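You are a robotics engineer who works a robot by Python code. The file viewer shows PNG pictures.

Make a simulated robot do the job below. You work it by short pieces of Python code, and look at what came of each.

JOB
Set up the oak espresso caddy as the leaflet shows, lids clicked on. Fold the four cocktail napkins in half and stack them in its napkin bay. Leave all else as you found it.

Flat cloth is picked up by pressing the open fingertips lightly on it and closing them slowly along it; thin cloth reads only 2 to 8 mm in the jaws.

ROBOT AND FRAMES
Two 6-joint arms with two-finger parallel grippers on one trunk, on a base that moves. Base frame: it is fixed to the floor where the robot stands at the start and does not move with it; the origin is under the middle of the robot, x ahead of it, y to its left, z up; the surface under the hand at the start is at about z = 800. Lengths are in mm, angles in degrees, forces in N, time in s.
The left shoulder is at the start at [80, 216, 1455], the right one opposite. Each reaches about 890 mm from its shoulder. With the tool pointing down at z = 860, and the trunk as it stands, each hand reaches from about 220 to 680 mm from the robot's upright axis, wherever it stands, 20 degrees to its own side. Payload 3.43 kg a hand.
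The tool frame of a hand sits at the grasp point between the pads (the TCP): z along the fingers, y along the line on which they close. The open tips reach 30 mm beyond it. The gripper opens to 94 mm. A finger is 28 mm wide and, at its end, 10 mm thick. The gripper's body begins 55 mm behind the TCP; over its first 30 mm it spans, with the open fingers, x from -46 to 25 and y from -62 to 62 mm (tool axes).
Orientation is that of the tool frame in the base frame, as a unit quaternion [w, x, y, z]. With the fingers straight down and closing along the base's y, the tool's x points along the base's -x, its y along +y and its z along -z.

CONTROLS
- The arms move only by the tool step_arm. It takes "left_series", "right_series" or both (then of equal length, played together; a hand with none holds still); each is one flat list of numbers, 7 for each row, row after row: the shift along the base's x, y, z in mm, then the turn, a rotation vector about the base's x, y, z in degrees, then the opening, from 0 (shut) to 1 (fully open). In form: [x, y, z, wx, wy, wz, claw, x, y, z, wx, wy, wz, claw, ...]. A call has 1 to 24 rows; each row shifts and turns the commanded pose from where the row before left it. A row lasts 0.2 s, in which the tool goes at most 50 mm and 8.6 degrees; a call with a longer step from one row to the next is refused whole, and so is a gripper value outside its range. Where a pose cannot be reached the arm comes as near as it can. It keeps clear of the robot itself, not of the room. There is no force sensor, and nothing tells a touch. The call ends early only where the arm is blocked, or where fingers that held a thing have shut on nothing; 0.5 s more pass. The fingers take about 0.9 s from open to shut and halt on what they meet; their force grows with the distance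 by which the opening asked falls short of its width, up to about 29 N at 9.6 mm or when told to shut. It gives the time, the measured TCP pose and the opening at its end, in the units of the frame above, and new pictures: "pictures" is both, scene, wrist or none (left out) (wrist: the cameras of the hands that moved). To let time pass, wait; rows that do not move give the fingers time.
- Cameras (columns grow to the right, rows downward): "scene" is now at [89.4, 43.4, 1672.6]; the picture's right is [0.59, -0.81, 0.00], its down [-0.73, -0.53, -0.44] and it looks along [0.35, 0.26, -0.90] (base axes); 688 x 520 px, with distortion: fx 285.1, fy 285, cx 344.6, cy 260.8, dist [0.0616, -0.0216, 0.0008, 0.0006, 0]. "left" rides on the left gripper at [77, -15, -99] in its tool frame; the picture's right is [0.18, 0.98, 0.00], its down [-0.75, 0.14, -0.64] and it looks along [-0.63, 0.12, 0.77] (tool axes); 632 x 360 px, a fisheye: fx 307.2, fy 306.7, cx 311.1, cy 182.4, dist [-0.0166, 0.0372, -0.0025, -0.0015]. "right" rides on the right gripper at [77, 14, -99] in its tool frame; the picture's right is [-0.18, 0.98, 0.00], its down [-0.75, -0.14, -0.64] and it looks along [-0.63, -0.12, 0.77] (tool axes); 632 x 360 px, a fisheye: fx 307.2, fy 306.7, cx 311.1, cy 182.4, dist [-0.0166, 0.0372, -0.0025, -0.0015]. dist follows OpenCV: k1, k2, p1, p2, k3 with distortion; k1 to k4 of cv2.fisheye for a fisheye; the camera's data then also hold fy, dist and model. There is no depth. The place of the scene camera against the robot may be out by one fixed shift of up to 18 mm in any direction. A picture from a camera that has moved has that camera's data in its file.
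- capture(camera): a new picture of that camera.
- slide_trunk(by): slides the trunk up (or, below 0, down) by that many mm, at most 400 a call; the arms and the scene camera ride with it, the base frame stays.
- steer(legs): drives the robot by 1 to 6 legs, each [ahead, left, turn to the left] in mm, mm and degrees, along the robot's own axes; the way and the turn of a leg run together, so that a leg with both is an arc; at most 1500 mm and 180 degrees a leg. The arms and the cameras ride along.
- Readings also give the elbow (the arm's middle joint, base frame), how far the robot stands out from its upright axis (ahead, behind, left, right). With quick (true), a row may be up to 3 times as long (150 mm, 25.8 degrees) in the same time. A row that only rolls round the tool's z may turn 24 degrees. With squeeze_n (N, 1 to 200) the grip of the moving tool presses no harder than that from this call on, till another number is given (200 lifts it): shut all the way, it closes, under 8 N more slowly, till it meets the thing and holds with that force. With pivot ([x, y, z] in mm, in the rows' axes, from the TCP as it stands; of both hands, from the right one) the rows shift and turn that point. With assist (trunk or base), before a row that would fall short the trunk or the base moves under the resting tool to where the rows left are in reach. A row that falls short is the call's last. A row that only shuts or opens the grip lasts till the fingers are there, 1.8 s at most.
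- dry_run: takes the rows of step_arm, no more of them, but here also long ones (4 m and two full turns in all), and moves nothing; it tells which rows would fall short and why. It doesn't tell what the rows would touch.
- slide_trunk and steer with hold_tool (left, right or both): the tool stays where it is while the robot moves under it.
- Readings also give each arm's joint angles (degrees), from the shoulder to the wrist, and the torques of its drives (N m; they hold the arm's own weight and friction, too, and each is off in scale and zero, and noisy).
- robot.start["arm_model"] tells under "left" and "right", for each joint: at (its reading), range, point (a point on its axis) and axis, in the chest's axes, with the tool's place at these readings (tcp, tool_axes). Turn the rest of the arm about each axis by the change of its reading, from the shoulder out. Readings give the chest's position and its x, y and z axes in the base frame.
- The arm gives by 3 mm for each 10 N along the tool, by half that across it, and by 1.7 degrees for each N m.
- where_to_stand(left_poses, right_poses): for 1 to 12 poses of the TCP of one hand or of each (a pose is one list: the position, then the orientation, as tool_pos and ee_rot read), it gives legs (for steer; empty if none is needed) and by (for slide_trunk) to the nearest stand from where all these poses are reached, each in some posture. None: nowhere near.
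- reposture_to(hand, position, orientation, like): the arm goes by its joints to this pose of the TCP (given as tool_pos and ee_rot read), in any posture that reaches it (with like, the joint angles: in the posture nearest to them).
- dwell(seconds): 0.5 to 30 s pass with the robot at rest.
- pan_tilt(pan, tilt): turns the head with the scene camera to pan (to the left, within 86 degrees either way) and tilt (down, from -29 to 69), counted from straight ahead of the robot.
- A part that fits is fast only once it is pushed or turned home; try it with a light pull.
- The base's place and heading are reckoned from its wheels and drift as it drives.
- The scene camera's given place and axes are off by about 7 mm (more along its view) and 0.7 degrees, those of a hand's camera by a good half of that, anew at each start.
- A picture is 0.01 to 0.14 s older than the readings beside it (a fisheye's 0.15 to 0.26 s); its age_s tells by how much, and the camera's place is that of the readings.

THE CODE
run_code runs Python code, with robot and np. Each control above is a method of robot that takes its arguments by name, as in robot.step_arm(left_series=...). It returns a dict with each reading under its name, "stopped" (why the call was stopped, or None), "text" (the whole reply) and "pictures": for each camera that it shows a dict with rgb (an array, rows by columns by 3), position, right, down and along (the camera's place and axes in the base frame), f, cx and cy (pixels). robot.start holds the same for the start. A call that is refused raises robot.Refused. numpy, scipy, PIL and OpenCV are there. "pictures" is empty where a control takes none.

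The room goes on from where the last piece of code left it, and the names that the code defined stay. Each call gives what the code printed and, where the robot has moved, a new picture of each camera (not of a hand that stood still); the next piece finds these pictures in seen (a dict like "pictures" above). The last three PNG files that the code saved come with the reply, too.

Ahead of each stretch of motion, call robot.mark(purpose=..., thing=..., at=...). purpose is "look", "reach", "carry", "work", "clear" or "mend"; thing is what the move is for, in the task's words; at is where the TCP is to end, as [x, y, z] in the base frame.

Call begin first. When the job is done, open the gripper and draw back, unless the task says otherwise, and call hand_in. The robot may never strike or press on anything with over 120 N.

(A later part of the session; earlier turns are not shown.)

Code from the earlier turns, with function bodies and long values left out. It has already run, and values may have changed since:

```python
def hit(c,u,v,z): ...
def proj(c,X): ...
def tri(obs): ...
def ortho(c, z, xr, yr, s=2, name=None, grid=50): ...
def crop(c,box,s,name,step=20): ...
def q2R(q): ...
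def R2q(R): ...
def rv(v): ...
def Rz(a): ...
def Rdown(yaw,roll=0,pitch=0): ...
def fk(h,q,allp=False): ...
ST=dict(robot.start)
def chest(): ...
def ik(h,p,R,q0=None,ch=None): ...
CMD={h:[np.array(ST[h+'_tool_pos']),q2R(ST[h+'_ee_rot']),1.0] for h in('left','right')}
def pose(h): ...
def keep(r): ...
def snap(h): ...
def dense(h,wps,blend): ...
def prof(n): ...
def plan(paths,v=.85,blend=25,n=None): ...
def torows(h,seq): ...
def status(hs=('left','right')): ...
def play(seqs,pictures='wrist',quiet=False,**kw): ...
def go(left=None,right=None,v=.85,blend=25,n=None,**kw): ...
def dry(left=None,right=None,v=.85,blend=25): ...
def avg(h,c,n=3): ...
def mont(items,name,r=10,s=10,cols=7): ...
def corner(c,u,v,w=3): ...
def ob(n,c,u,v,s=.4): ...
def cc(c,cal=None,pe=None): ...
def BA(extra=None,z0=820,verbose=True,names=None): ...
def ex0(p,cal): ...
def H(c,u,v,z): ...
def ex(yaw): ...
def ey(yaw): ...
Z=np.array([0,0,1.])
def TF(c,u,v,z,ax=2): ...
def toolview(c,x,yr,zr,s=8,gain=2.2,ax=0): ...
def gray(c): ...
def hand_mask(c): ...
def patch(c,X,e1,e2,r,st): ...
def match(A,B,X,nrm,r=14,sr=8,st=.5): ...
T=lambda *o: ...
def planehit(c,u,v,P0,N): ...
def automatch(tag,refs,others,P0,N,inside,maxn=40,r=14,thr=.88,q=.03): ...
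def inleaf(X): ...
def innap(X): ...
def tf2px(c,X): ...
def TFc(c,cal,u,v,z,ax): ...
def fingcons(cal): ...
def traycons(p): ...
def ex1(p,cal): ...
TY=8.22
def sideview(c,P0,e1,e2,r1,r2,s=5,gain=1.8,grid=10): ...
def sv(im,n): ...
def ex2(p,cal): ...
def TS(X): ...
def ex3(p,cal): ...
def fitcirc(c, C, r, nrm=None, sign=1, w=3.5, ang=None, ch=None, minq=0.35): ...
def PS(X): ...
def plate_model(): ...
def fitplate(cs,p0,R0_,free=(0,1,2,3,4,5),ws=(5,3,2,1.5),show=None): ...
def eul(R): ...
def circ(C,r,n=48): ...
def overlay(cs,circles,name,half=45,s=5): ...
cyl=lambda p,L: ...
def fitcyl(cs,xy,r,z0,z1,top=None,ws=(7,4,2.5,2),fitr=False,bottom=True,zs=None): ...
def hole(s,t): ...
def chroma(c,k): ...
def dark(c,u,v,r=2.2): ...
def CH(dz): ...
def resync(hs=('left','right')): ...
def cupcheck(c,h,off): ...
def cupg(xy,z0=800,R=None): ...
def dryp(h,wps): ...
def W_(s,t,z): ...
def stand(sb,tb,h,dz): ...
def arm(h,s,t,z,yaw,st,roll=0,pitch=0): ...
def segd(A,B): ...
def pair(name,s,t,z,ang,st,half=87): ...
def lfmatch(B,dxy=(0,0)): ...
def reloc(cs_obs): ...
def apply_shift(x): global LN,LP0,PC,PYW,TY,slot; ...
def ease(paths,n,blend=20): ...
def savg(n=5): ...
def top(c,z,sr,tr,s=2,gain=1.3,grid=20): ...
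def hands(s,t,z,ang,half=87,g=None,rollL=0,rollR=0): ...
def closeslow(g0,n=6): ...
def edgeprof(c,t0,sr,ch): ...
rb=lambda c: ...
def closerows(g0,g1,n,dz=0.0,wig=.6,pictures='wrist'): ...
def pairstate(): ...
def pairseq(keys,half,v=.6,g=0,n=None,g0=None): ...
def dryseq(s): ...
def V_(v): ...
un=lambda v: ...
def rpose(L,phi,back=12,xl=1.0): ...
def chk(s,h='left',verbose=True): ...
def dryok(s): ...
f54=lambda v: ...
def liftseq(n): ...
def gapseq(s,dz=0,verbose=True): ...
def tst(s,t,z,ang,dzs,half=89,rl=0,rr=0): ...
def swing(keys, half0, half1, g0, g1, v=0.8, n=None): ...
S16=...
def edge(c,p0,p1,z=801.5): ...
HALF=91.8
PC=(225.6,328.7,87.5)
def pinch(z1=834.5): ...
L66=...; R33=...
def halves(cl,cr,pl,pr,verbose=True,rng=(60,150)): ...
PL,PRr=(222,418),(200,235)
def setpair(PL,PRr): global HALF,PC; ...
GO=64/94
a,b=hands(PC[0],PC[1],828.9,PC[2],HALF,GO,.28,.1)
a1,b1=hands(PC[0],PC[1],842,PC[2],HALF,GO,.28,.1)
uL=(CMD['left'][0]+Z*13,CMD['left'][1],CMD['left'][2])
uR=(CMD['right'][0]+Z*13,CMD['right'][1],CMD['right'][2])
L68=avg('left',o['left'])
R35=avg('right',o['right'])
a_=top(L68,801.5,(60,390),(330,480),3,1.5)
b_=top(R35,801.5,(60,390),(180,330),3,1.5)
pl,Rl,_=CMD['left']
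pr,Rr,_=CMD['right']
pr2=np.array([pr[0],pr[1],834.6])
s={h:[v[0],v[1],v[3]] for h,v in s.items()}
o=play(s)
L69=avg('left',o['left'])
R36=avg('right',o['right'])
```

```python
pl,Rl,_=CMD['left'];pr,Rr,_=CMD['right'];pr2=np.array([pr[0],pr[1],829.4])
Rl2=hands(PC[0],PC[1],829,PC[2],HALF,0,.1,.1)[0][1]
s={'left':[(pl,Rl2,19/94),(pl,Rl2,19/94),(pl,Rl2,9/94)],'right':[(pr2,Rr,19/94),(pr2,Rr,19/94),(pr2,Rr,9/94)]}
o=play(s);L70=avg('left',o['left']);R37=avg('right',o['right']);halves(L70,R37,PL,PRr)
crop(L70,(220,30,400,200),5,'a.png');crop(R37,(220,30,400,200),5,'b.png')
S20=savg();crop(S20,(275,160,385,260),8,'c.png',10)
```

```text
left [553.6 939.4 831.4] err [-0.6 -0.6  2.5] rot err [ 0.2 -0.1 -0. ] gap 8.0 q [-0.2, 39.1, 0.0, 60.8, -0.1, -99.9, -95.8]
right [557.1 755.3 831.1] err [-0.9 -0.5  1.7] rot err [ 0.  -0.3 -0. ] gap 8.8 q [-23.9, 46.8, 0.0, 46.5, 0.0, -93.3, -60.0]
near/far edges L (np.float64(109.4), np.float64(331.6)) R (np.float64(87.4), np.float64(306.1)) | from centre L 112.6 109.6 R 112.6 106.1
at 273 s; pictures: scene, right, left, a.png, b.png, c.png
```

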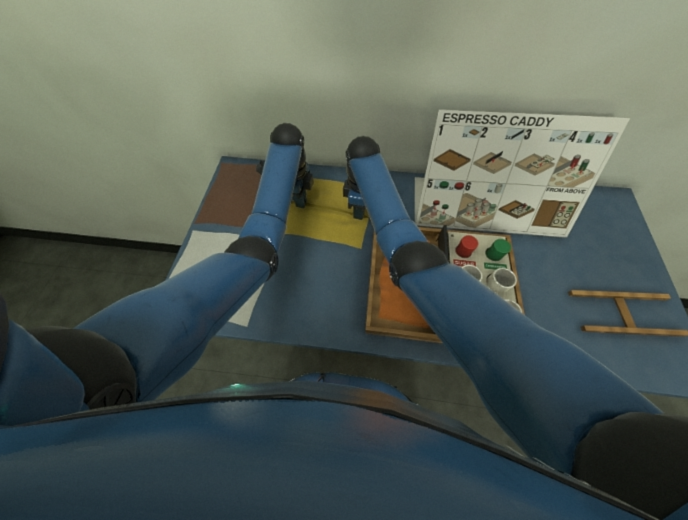

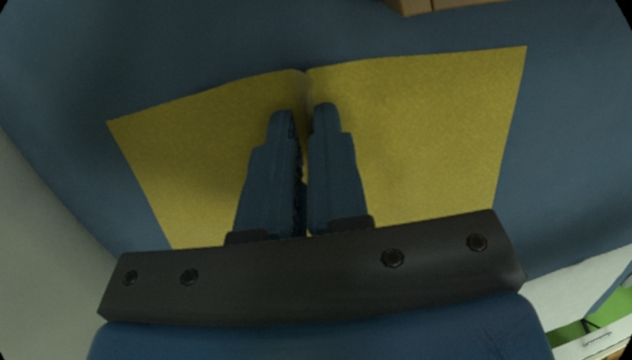

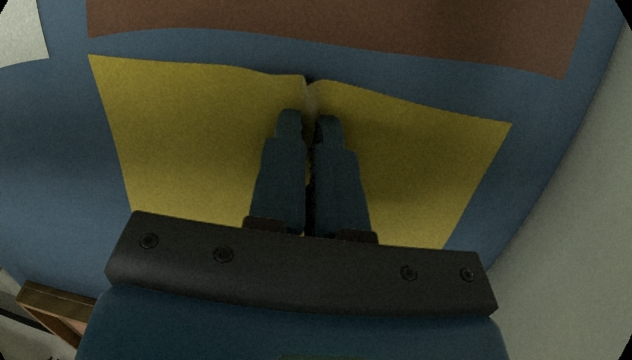

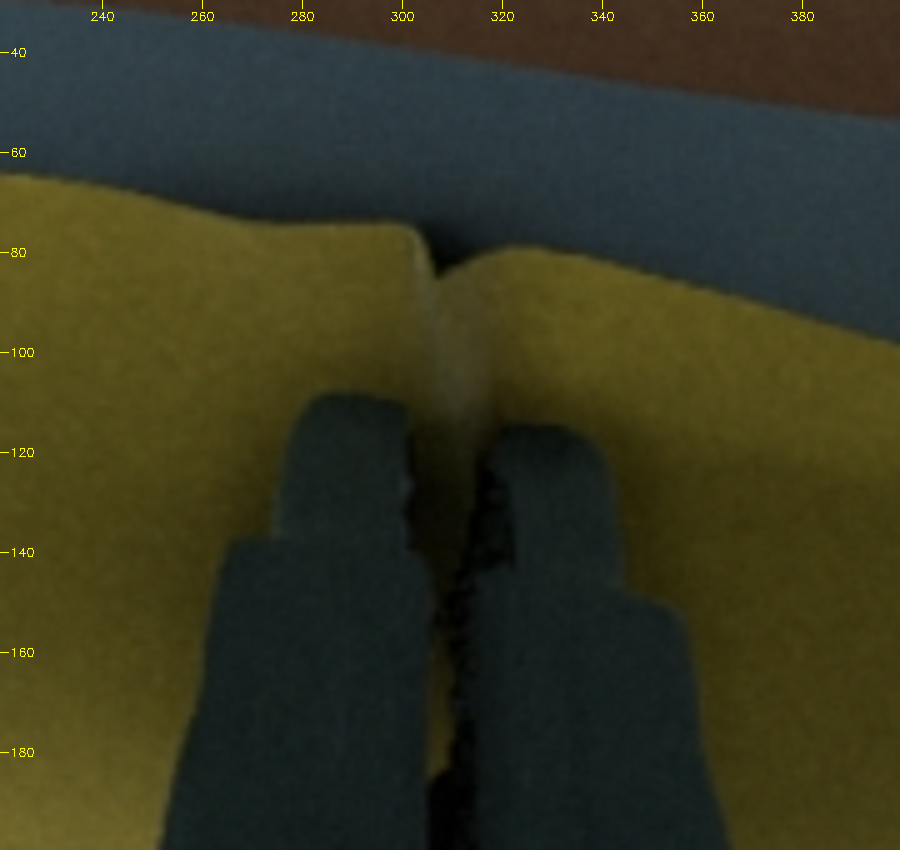

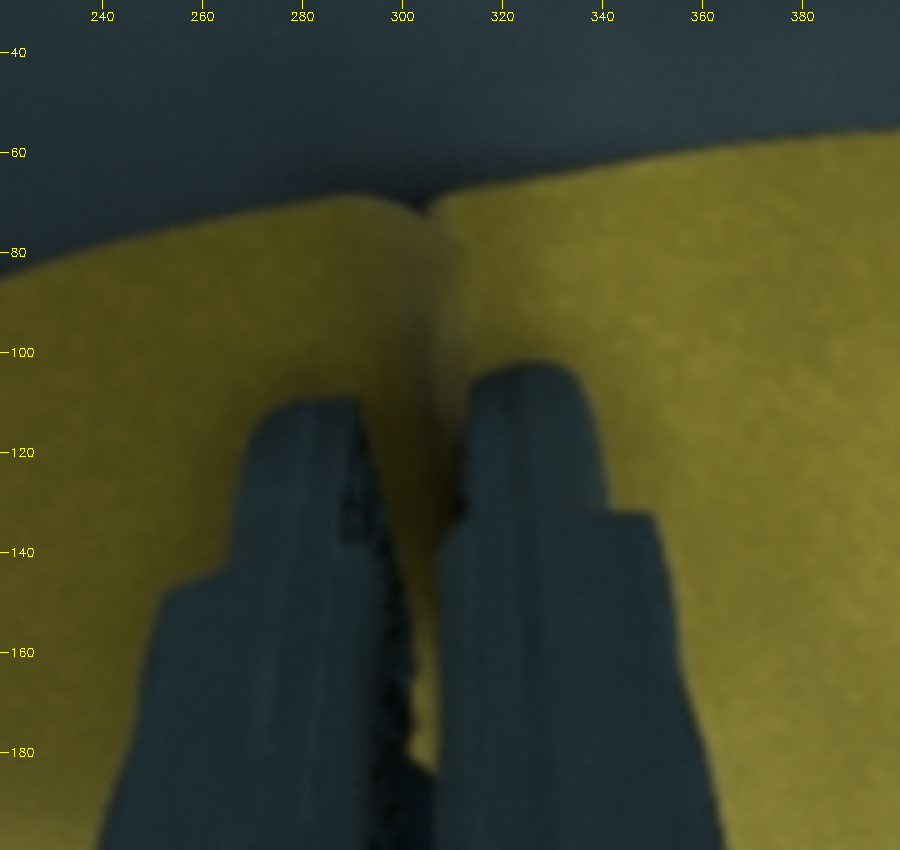

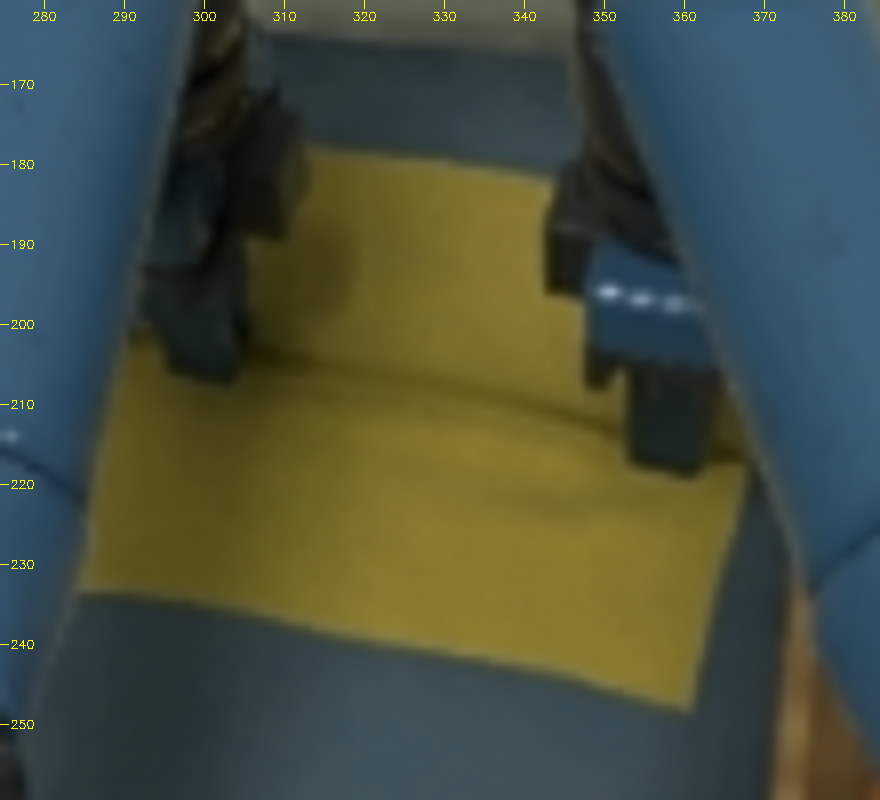

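```python
s={}
for h in('left','right'):
    p,R,g=CMD[h];p2=np.array([p[0],p[1],832.2])
    s[h]=[(p2,R,4/94),(p2,R,0.)]
o=play(s);L71=avg('left',o['left']);R38=avg('right',o['right']);halves(L71,R38,PL,PRr)
crop(L71,(220,30,400,200),4,'a.png');crop(R38,(220,30,400,200),4,'b.png')
```

```text
left [554.  939.5 831.5] err [-0.2 -0.5 -0.7] rot err [ 0.1 -0.2 -0. ] gap 2.1 q [-0.3, 38.9, 0.0, 61.4, -0.1, -100.2, -95.8]
right [558.6 755.8 831.6] err [ 0.6  0.  -0.6] rot err [-0.2 -0.1 -0.2] gap 1.9 q [-23.9, 46.9, 0.0, 46.5, -0.1, -93.4, -59.9]
near/far edges L (np.float64(112.6), np.float64(329.6)) R (np.float64(89.9), np.float64(305.9)) | from centre L 109.4 107.6 R 110.1 105.9
at 278 s; pictures: scene, right, left, a.png, b.png
```

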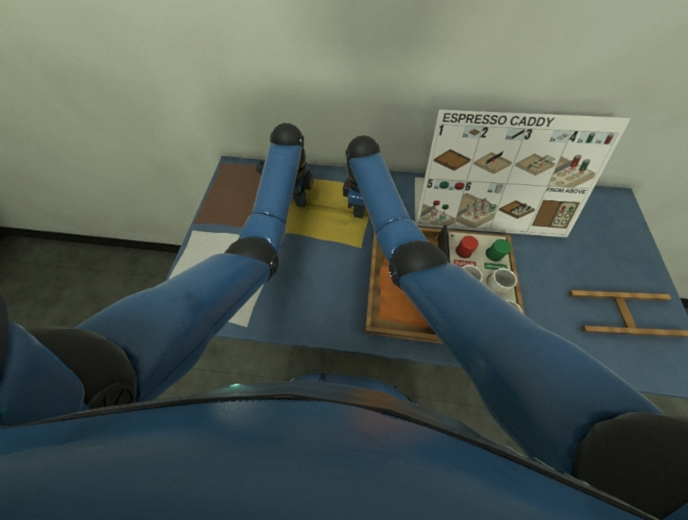

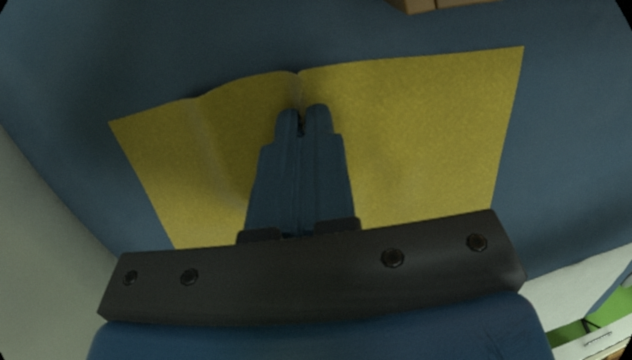

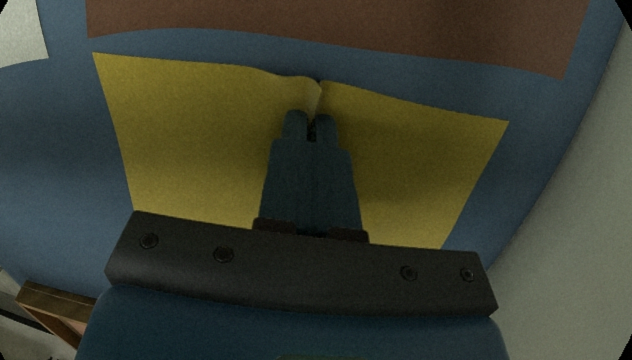

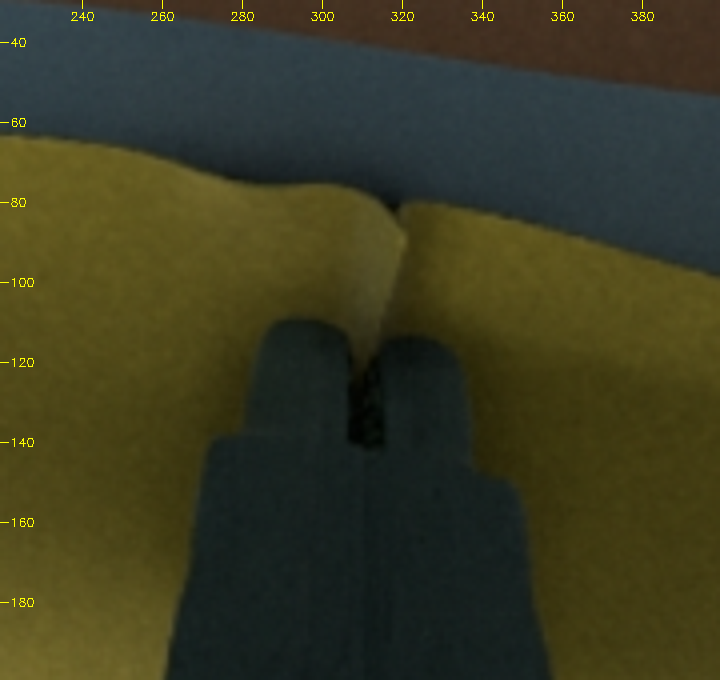

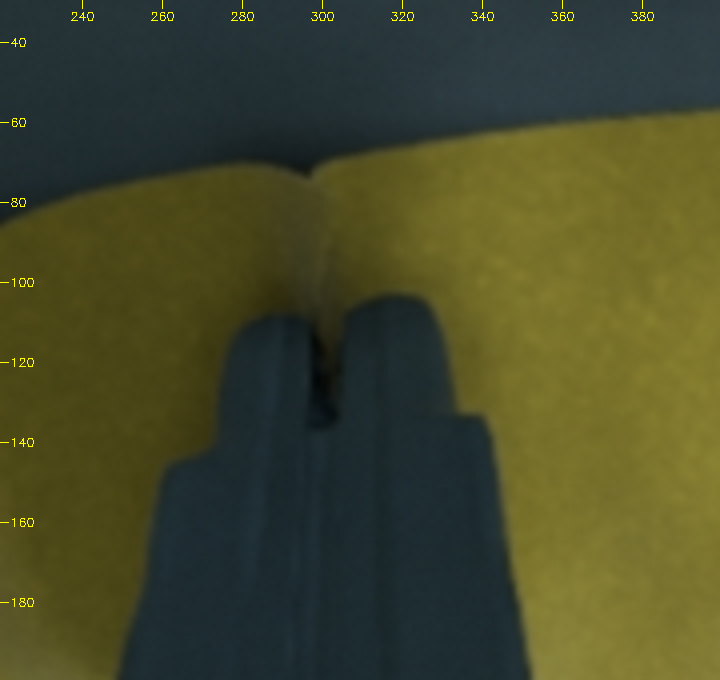

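```python
robot.mark(purpose='work',thing='fold the yellow napkin',at=[float(x) for x in W_(200,235,985)])
r=robot.slide_trunk(by=40);keep(r);resync();status()
L72=snap('left');R39=snap('right')
crop(L72,(140,0,480,240),3,'a.png');crop(R39,(140,0,480,240),3,'b.png')
```

```text
left [554.9 939.9 870.8] err [0. 0. 0.] rot err [ 0.2 -0.1 -0. ] gap 2.1 q [-0.2, 39.0, 0.0, 61.3, -0.1, -100.3, -95.8]
right [558.7 755.8 870.9] err [0. 0. 0.] rot err [-0.2 -0.1 -0.2] gap 1.9 q [-23.9, 46.8, 0.0, 46.9, -0.1, -93.7, -59.9]
at 279 s; pictures: scene, right, left, a.png, b.png
```

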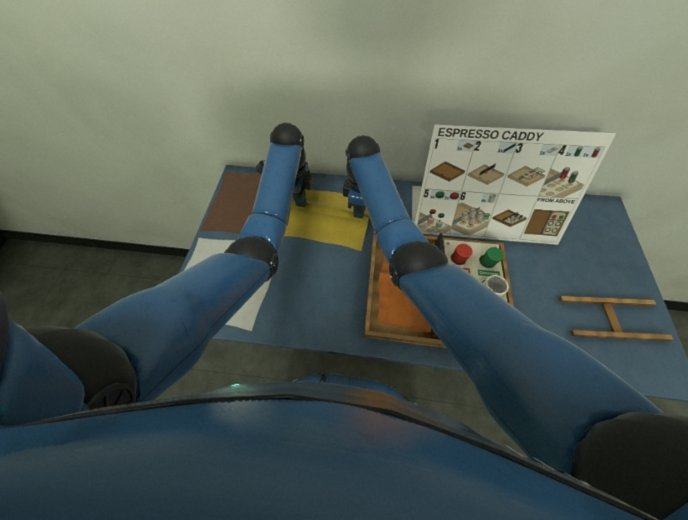

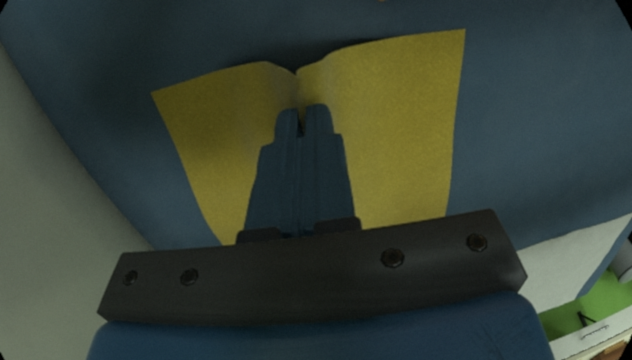

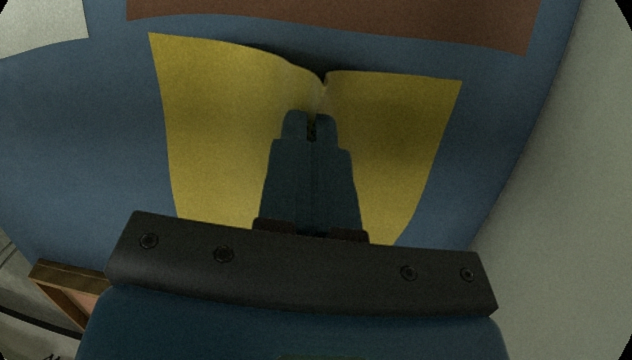

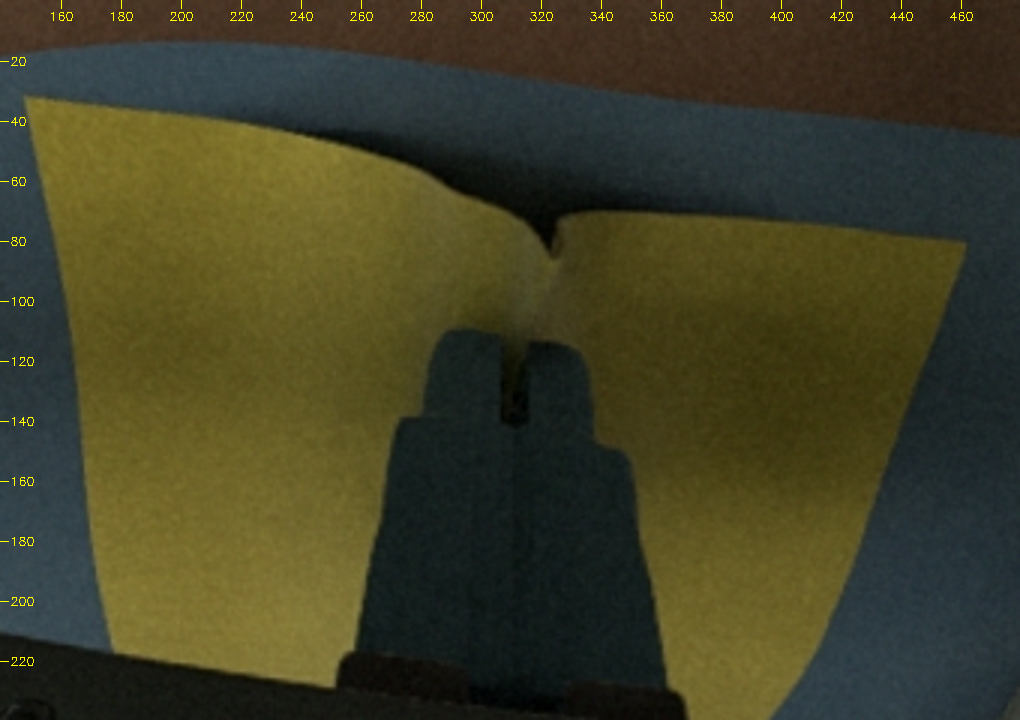

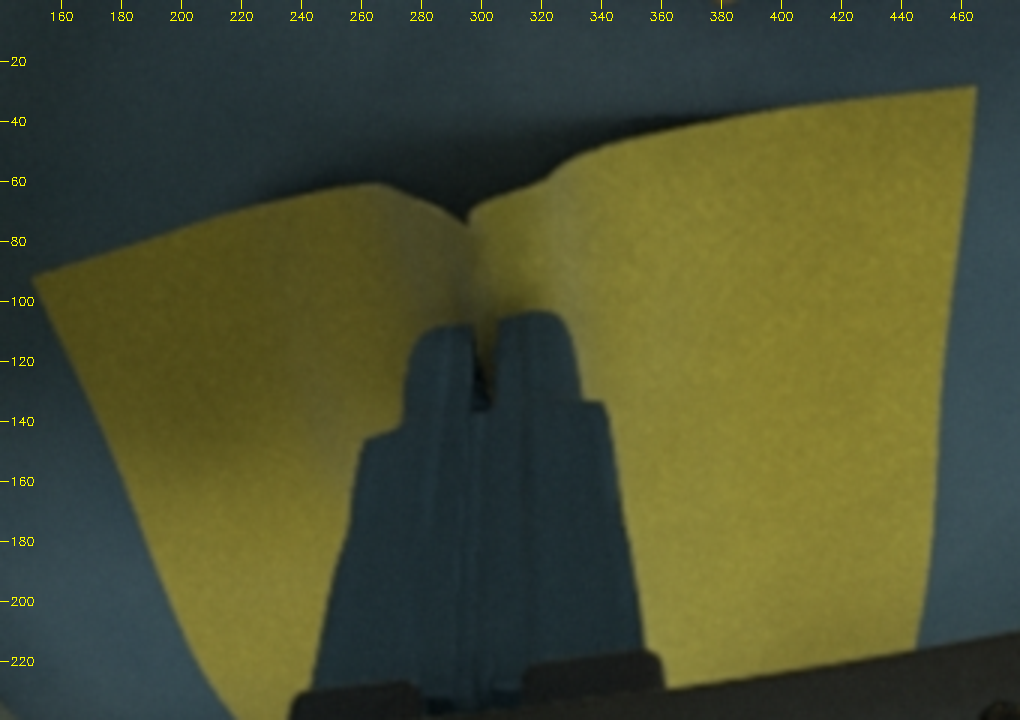

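```python
r=robot.slide_trunk(by=115);keep(r);resync();status()
st,hf=pairstate();print(st,hf)
sA=pairseq([st,(85,315,970,58,0,0),(15,262,954,26,0,3),(0,195,945,5,0,7),(0,118,922,0,0,8)],hf,v=.65)
print(gapseq(sA))
if dryok(sA):
    robot.mark(purpose='carry',thing='yellow napkin',at=[float(x) for x in sA['right'][-1][0]])
    o=play(sA);L73=avg('left',o['left']);R40=avg('right',o['right'])
    a=top(L73,833,(-170,190),(-10,260),2.2,1.6);b=top(R40,833,(-170,190),(-10,260),2.2,1.6)
    sv(np.hstack([a,b]),'a.png')
```

```text
left [554.3 939.7 985.8] err [0. 0. 0.] rot err [ 0.2 -0.1 -0. ] gap 2.1 q [-0.2, 38.9, 0.0, 61.5, -0.1, -100.4, -95.8]
right [558.3 755.9 985.8] err [0. 0. 0.] rot err [-0.2 -0.1 -0.2] gap 1.9 q [-23.9, 46.8, 0.0, 46.9, -0.1, -93.7, -59.9]
[211.1 326.4 985.8  83.2   0.    0. ] 91.92176020943032
[212. 417. 984.] [184. 235. 984.] 182 [  65. -102.  -98.] 0.0 [ 54. -97. -57.] 0.0
[194. 415. 982.] [153. 236. 982.] 180 [  70. -104. -102.] 0.0 [  64. -101.  -52.] 0.0
[173. 411. 978.] [117. 236. 978.] 177 [  76. -106. -106.] 0.0 [  74. -105.  -45.] 0.0
[155. 405. 975.] [ 83. 236. 975.] 172 [  81. -107. -111.] 0.0 [  82. -108.  -38.] 0.0
[141. 398. 972.] [ 54. 237. 972.] 167 [  84. -108. -115.] 0.0 [  88. -110.  -31.] 0.0
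[131. 390. 969.] [ 29. 237. 969.] 160 [  86. -108. -119.] 0.0 [  93. -111.  -24.] 0.0
[122. 379. 966.] [  6. 237. 966.] 154 [  88. -109. -123.] 0.0 [  97. -112.  -18.] 0.0
[114. 366. 963.] [-15. 235. 963.] 148 [  89. -109. -127.] 0.0 [ 100. -112.  -11.] 0.0
[108. 349. 961.] [-34. 232. 961.] 142 [  89. -109. -131.] 0.0 [ 103. -113.   -4.] 0.0
[102. 332. 958.] [-49. 228. 958.] 137 [  89. -108. -134.] 0.0 [ 106. -113.    2.] 0.0
[ 99. 312. 955.] [-62. 224. 955.] 132 [  89. -108. -137.] 0.0 [ 108. -112.    8.] 0.0
[ 97. 291. 953.] [-72. 219. 953.] 126 [  88. -107. -140.] 0.0 [ 110. -112.   14.] 0.0
[ 95. 267. 951.] [-81. 214. 951.] 121 [  86. -106. -144.] 0.0 [ 112. -111.   20.] 0.0
[ 93. 239. 949.] [-88. 205. 949.] 117 [  84. -105. -146.] 0.0 [ 114. -110.   26.] 0.0
[ 92. 211. 946.] [-91. 192. 946.] 116 [  80. -104. -148.] 0.0 [ 116. -109.   29.] 0.0
[ 92. 184. 941.] [-92. 173. 941.] 118 [  76. -102. -148.] 0.0 [ 117. -108.   28.] 0.0
[ 92. 152. 933.] [-92. 148. 933.] 122 [  70.  -98. -147.] 0.0 [ 118. -106.   26.] 0.0
[ 92. 128. 925.] [-92. 128. 925.] 126 [  65.  -95. -146.] 0.0 [ 118. -105.   23.] 0.0
[ 92. 118. 922.] [-92. 118. 922.] 129 [  62.  -94. -145.] 0.0 [ 118. -104.   21.] 0.0
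115.55940790471833
19 rows: every row is in reach
left [467.1 625.1 922.6] err [-0.2  0.3  0.6] rot err [-0.1  0.2 -0.1] gap 2.1 q [-33.9, 32.0, 0.0, 62.2, 0.1, -94.3, -145.4]
right [285.6 598.7 922.8] err [ 0.3 -0.4  0.8] rot err [-0.1  0.2  0. ] gap 1.9 q [-19.8, -10.5, 0.0, 118.0, 7.8, -104.8, 21.1]
at 286 s; pictures: scene, right, left, a.png
```

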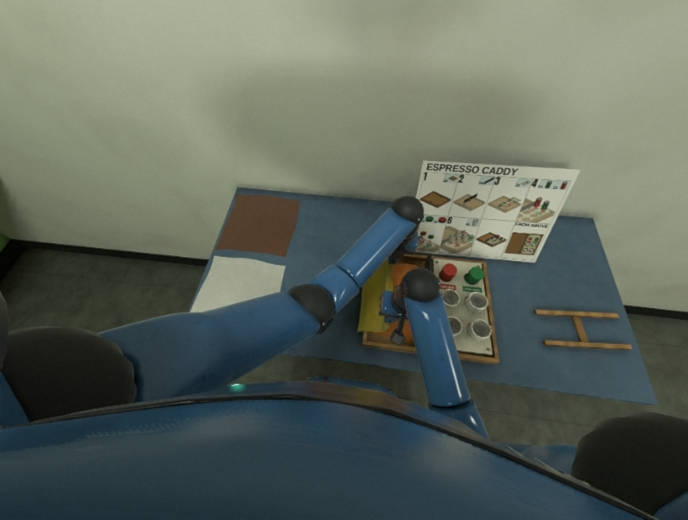

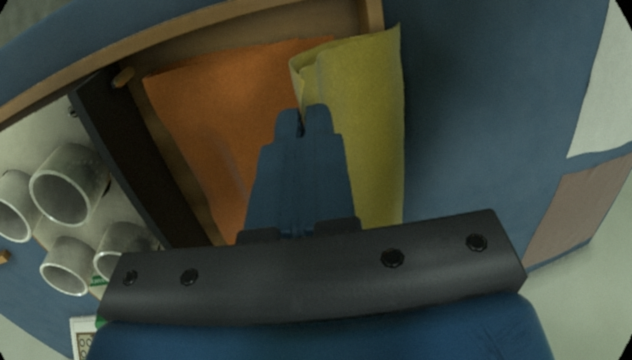

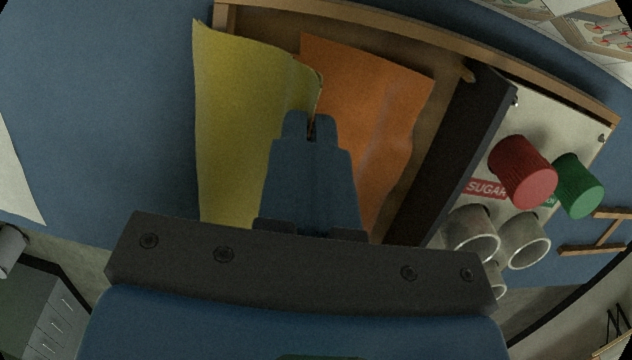

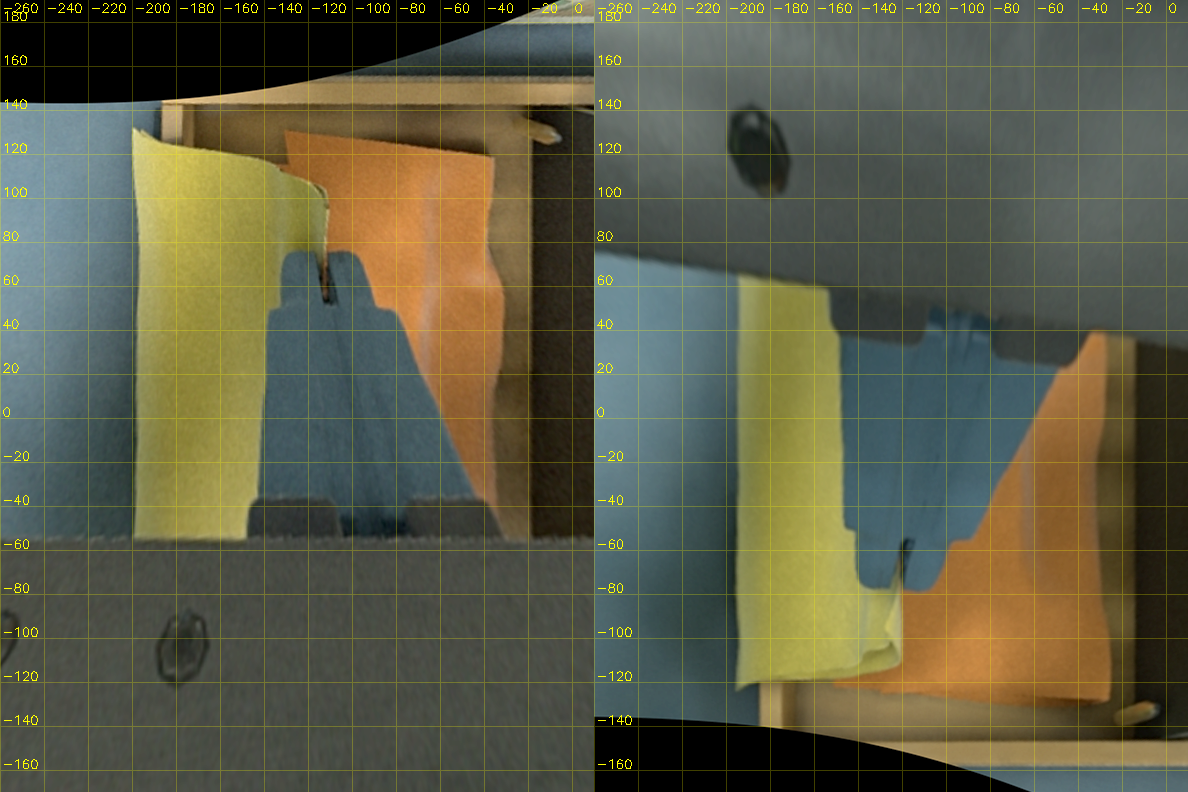

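```python
robot.mark(purpose='carry',thing='yellow napkin',at=[float(x) for x in W_(-96,40,855)])
r=robot.slide_trunk(by=-45);keep(r);resync();status()
st,hf=pairstate();st[5]=8;print(st,hf)
sC=pairseq([st,(-3,75,872,0,0,5),(-4,40,855,0,0,2)],hf,v=.3)
print(gapseq(sC))
if dryok(sC):
    o=play(sC);L74=avg('left',o['left']);R41=avg('right',o['right'])
    a=top(L74,819,(-160,160),(-10,200),2.8,1.6);b=top(R41,819,(-160,160),(-10,200),2.8,1.6)
    sv(np.hstack([a,b]),'a.png')
```

```text
left [466.9 624.9 878.5] err [0. 0. 0.] rot err [-0.1  0.1 -0.1] gap 2.1 q [-33.9, 32.0, 0.0, 62.3, 0.2, -94.3, -145.4]
right [285.5 599.1 878.9] err [0. 0. 0.] rot err [0.  0.1 0. ] gap 1.9 q [-19.9, -10.5, 0.0, 118.0, 7.8, -104.9, 21.2]
[ -0.1 118.  878.7   0.1   0.    8. ] 91.61277203534449
[ 91. 113. 879.] [-92. 112. 879.] 129 [  61.  -94. -145.] 0.0 [ 118. -105.   20.] 0.0
[ 90. 102. 877.] [-93. 102. 877.] 129 [  59.  -93. -144.] 0.0 [ 119. -105.   19.] 0.0
[ 89.  89. 875.] [-94.  89. 875.] 129 [  56.  -91. -143.] 0.0 [ 119. -105.   17.] 0.0
[ 89.  76. 872.] [-95.  76. 872.] 129 [  52.  -89. -142.] 0.0 [ 119. -105.   14.] 0.0
[ 88.  64. 868.] [-95.  64. 868.] 130 [  47.  -87. -141.] 0.0 [ 118. -105.   12.] 0.0
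[ 88.  52. 862.] [-95.  52. 862.] 131 [  42.  -84. -140.] 0.0 [ 118. -104.   10.] 0.0
[ 88.  43. 857.] [-96.  43. 857.] 132 [  37.  -81. -139.] 0.0 [ 117. -103.    9.] 0.0
[ 88.  40. 855.] [-96.  40. 855.] 132 [  34.  -79. -139.] 0.0 [ 117. -103.    8.] 0.0
128.5214189041243
8 rows: every row is in reach
left [474.3 546.7 854.6] err [ 0.3 -0.3 -0.4] rot err [-0.1  0.1 -0.1] gap 2.1 q [-40.4, 45.1, 0.0, 34.1, 0.2, -79.3, -138.9]
right [291.7 521.3 854.1] err [-0.8 -0.1 -0.9] rot err [ 0.1 -0.2 -0. ] gap 1.9 q [-8.6, -14.2, 0.0, 117.1, 2.1, -102.3, 8.3]
at 289 s; pictures: scene, right, left, a.png
```

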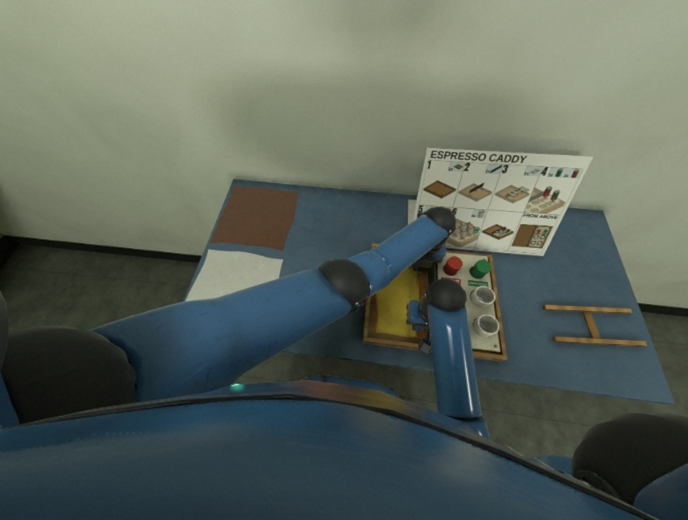

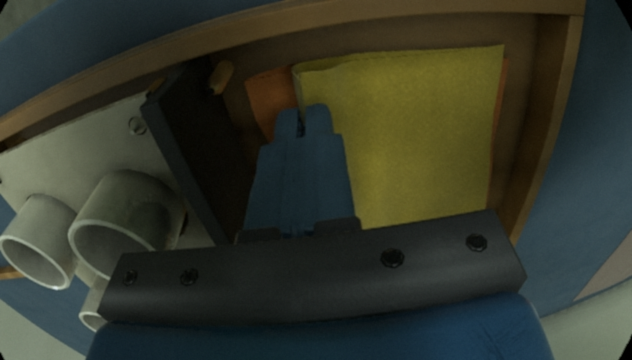

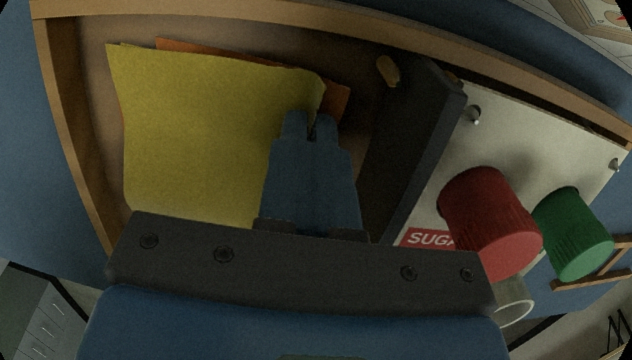

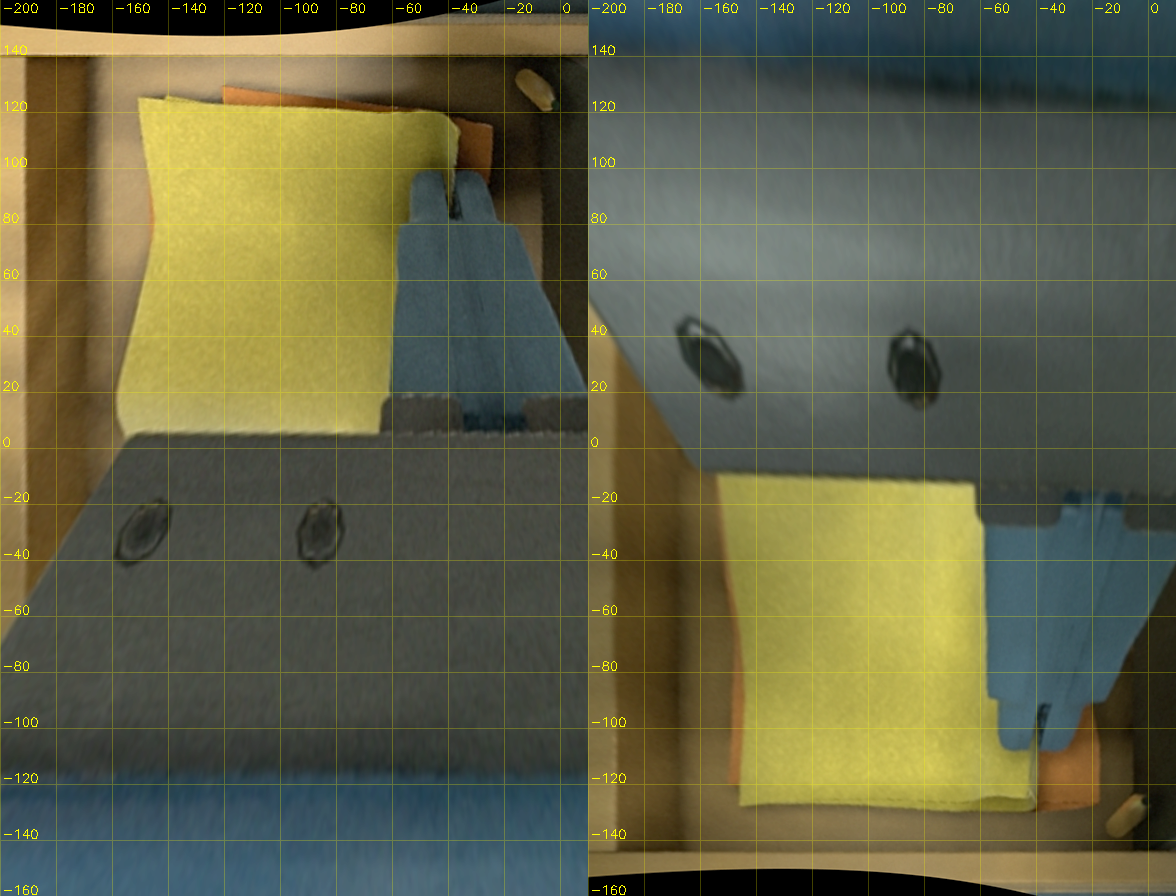

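```python
def release(g=15/94,top_z=905):
    s={}
    for h in('left','right'):
        p,R,_=CMD[h];dzt=top_z-p[2]
        s[h]=[(p,R,g)]+[(p+Z*dzt*f+ey(TY)*dt,R,g) for f,dt in[(.06,-2),(.24,-6),(.52,-7),(.8,0),(.95,8),(1,12)]]
    print(gapseq(s,verbose=False))
    if dryok(s): return play(s)
robot.mark(purpose='clear',thing='yellow napkin',at=[float(x) for x in W_(-96,52,900)])
o=release(top_z=900);L75=avg('left',o['left']);R42=avg('right',o['right'])
a=top(L75,819,(-160,160),(-10,200),2.8,1.6);b=top(R42,819,(-160,160),(-10,200),2.8,1.6)
sv(np.hstack([a,b]),'a.png')
sv(top(S16,801,(-220,120),(420,760),2.5,1.2,20),'b.png')
```

```text
124.65756435151164
7 rows: every row is in reach
left [472.2 559.  899.7] err [-0.1  0.1 -0.3] rot err [-0.1  0.1 -0.1] gap 15.1 q [-39.5, 39.9, 0.0, 52.2, 0.2, -92.1, -139.8]
right [290.5 533.3 898.8] err [-0.4  0.  -1.2] rot err [-0.1  0.2  0. ] gap 14.9 q [-11.2, -12.1, 0.0, 123.5, 2.1, -111.2, 11.2]
at 292 s; pictures: scene, right, left, a.png, b.png
```

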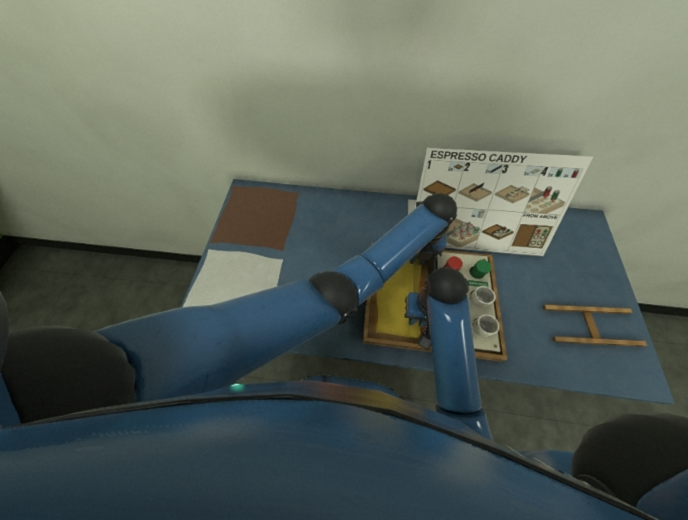

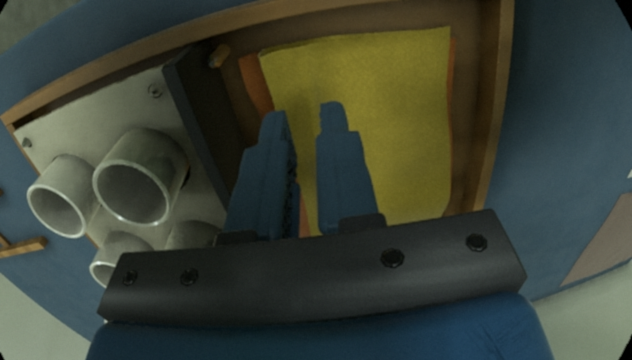

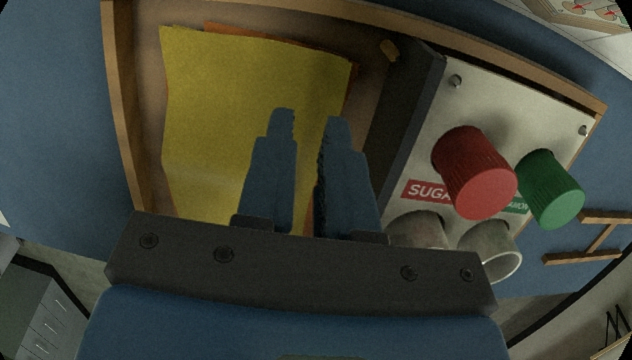

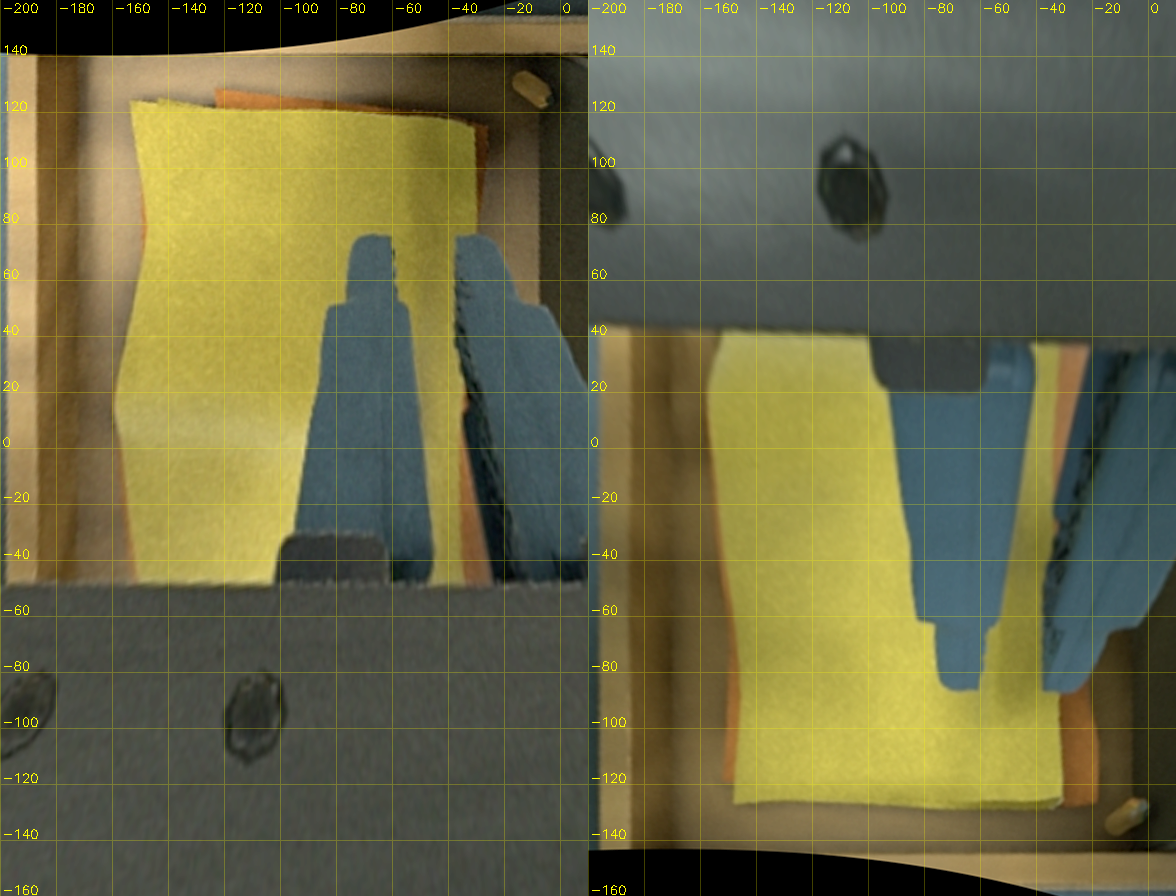

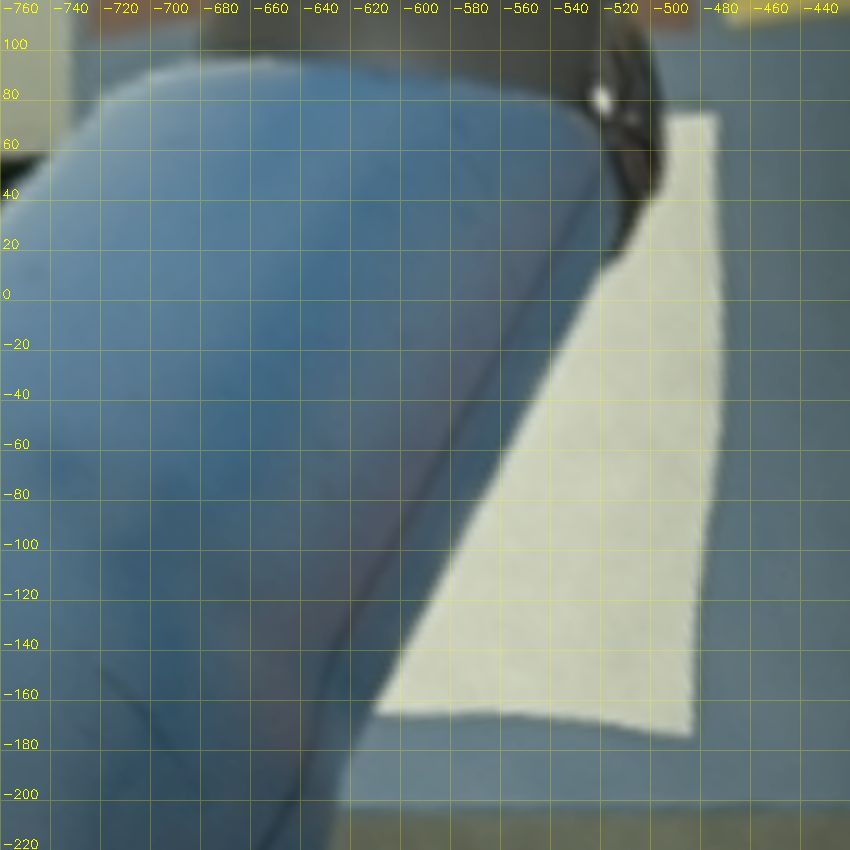

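```python
st,hf=pairstate();st[5]=2;print(st,hf)
GO=60/94
s=swing([st,(0,200,903,28),(-22,410,908,66),(-42,590,910,88)],hf,90,15/94,GO,.85)
print(gapseq(s))
if dryok(s):
    robot.mark(purpose='reach',thing='white napkin',at=[float(x) for x in W_(-45,500,830)])
    o=play(s);L76=avg('left',o['left']);R43=avg('right',o['right'])
    a=top(L76,801,(-200,110),(590,740),3,1.0);b=top(R43,801,(-200,110),(440,590),3,1.0)
    sv(np.hstack([a,b]),'a.png')
```

```text
[ -4.  52. 900.   0.   0.   2.] 91.6127720353445
[ 88.  70. 900.] [-94.  62. 900.] 126 [  57.  -94. -138.] 0.0 [ 123. -111.   11.] 0.0
[ 89. 106. 901.] [-92.  81. 901.] 130 [  65.  -98. -136.] 0.0 [ 122. -112.    9.] 0.0
[ 88. 151. 901.] [-89. 105. 901.] 134 [  73. -101. -133.] 0.0 [ 120. -112.    7.] 0.0
[ 85. 196. 902.] [-85. 130. 902.] 138 [  80. -104. -131.] 0.0 [ 118. -112.    5.] 0.0
[ 80. 240. 903.] [-80. 156. 903.] 141 [  86. -106. -129.] 0.0 [ 116. -112.    2.] 0.0
[ 74. 283. 904.] [-76. 182. 904.] 144 [  91. -108. -127.] 0.0 [ 113. -112.   -1.] 0.0
[ 65. 326. 905.] [-72. 208. 905.] 147 [  96. -109. -126.] 0.0 [ 110. -112.   -4.] 0.0
[ 53. 368. 906.] [-69. 235. 906.] 149 [ 100. -110. -124.] 0.0 [ 107. -112.   -8.] 0.0
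[ 41. 409. 906.] [-66. 263. 906.] 150 [ 103. -111. -123.] 0.0 [ 103. -111.  -12.] 0.0
[ 28. 449. 907.] [-62. 293. 907.] 150 [ 106. -112. -123.] 0.0 [  98. -110.  -15.] 0.0
[ 16. 488. 908.] [-59. 324. 908.] 150 [ 107. -112. -124.] 0.0 [  93. -109.  -18.] 0.0
[  4. 527. 908.] [-55. 357. 908.] 148 [ 108. -112. -125.] 0.0 [  87. -107.  -21.] 0.0
[ -7. 566. 909.] [-52. 392. 909.] 145 [ 108. -112. -126.] 0.0 [  80. -104.  -23.] 0.0
[-18. 604. 909.] [-49. 427. 909.] 142 [ 107. -112. -128.] 0.0 [  71. -101.  -26.] 0.0
[-29. 642. 910.] [-47. 463. 910.] 139 [ 105. -112. -129.] 0.0 [ 61. -97. -28.] 0.0
[-36. 669. 910.] [-46. 489. 910.] 137 [ 103. -112. -130.] 0.0 [ 52. -93. -29.] 0.0
[-39. 680. 910.] [-45. 500. 910.] 137 [ 102. -111. -131.] 0.0 [ 47. -91. -30.] 0.0
126.26665071579114
17 rows: right hand would fall short: row 16, 17 (row 16: the arm would meet the robot's body; short by 25.0 mm and 3.0 degrees; no clear posture reaches the last pose from here; it does with the base 0.0 mm ahead and 450.0 to the left; with assist the robot looks for a place from which the rows are in reach)
at 292 s; pictures: scene
```

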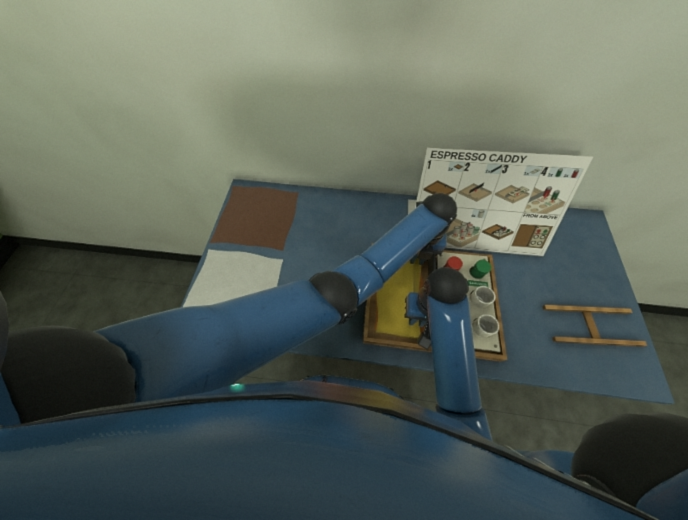

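```python
robot.mark(purpose='reach',thing='white napkin',at=[float(x) for x in W_(-45,500,830)])
r=robot.steer(legs=[[0,110,0]]);keep(r);print(r['stopped'],ST['robot x, y, heading'])
for h in('left','right'): CMD[h][0],CMD[h][1]=pose(h)
status();cp,cR=chest();print(TS(cp),np.degrees(np.arctan2(cR[1,0],cR[0,0]))-TY)
st,hf=pairstate();st[5]=2;print(st,hf)
s=swing([st,(-5,290,903,28),(-25,450,907,66),(-42,590,908,88)],hf,90,15/94,GO,.85)
print(gapseq(s,verbose=False))
if dryok(s):
    o=play(s);L76=avg('left',o['left']);R43=avg('right',o['right'])
    a=top(L76,801,(-200,110),(590,740),3,1.0);b=top(R43,801,(-200,110),(440,590),3,1.0)
    sv(np.hstack([a,b]),'a.png')
```

```text
None [-82.4, 753.9, 6.9]
left [458.8 666.4 899.6] err [0. 0. 0.] rot err [0. 0. 0.] gap 15.1 q [-39.5, 39.9, 0.0, 52.1, 0.2, -92.0, -139.8]
right [277.1 640.8 899. ] err [0. 0. 0.] rot err [0. 0. 0.] gap 14.9 q [-11.1, -12.1, 0.0, 123.5, 2.2, -111.2, 11.1]
[-434.8  322.5 1384.7] -0.9107441505979521
[ -2.5 160.4 899.3  -0.    0.    2. ] 91.74727516389792
127.21597082862394
15 rows: every row is in reach
left [ 259.  1162.6  908.1] err [-0.4 -0.4  0.1] rot err [ 0.1 -0.2 -0.1] gap 60.1 q [25.6, -0.1, 0.0, 113.3, 0.0, -112.9, -116.8]
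right [277.6 983.8 908.6] err [-0.7 -0.2  0.6] rot err [-0.2  0.1 -0.1] gap 59.8 q [-52.6, 25.2, 0.0, 78.9, -0.1, -104.2, -36.2]
at 297 s; pictures: scene, right, left, a.png
```

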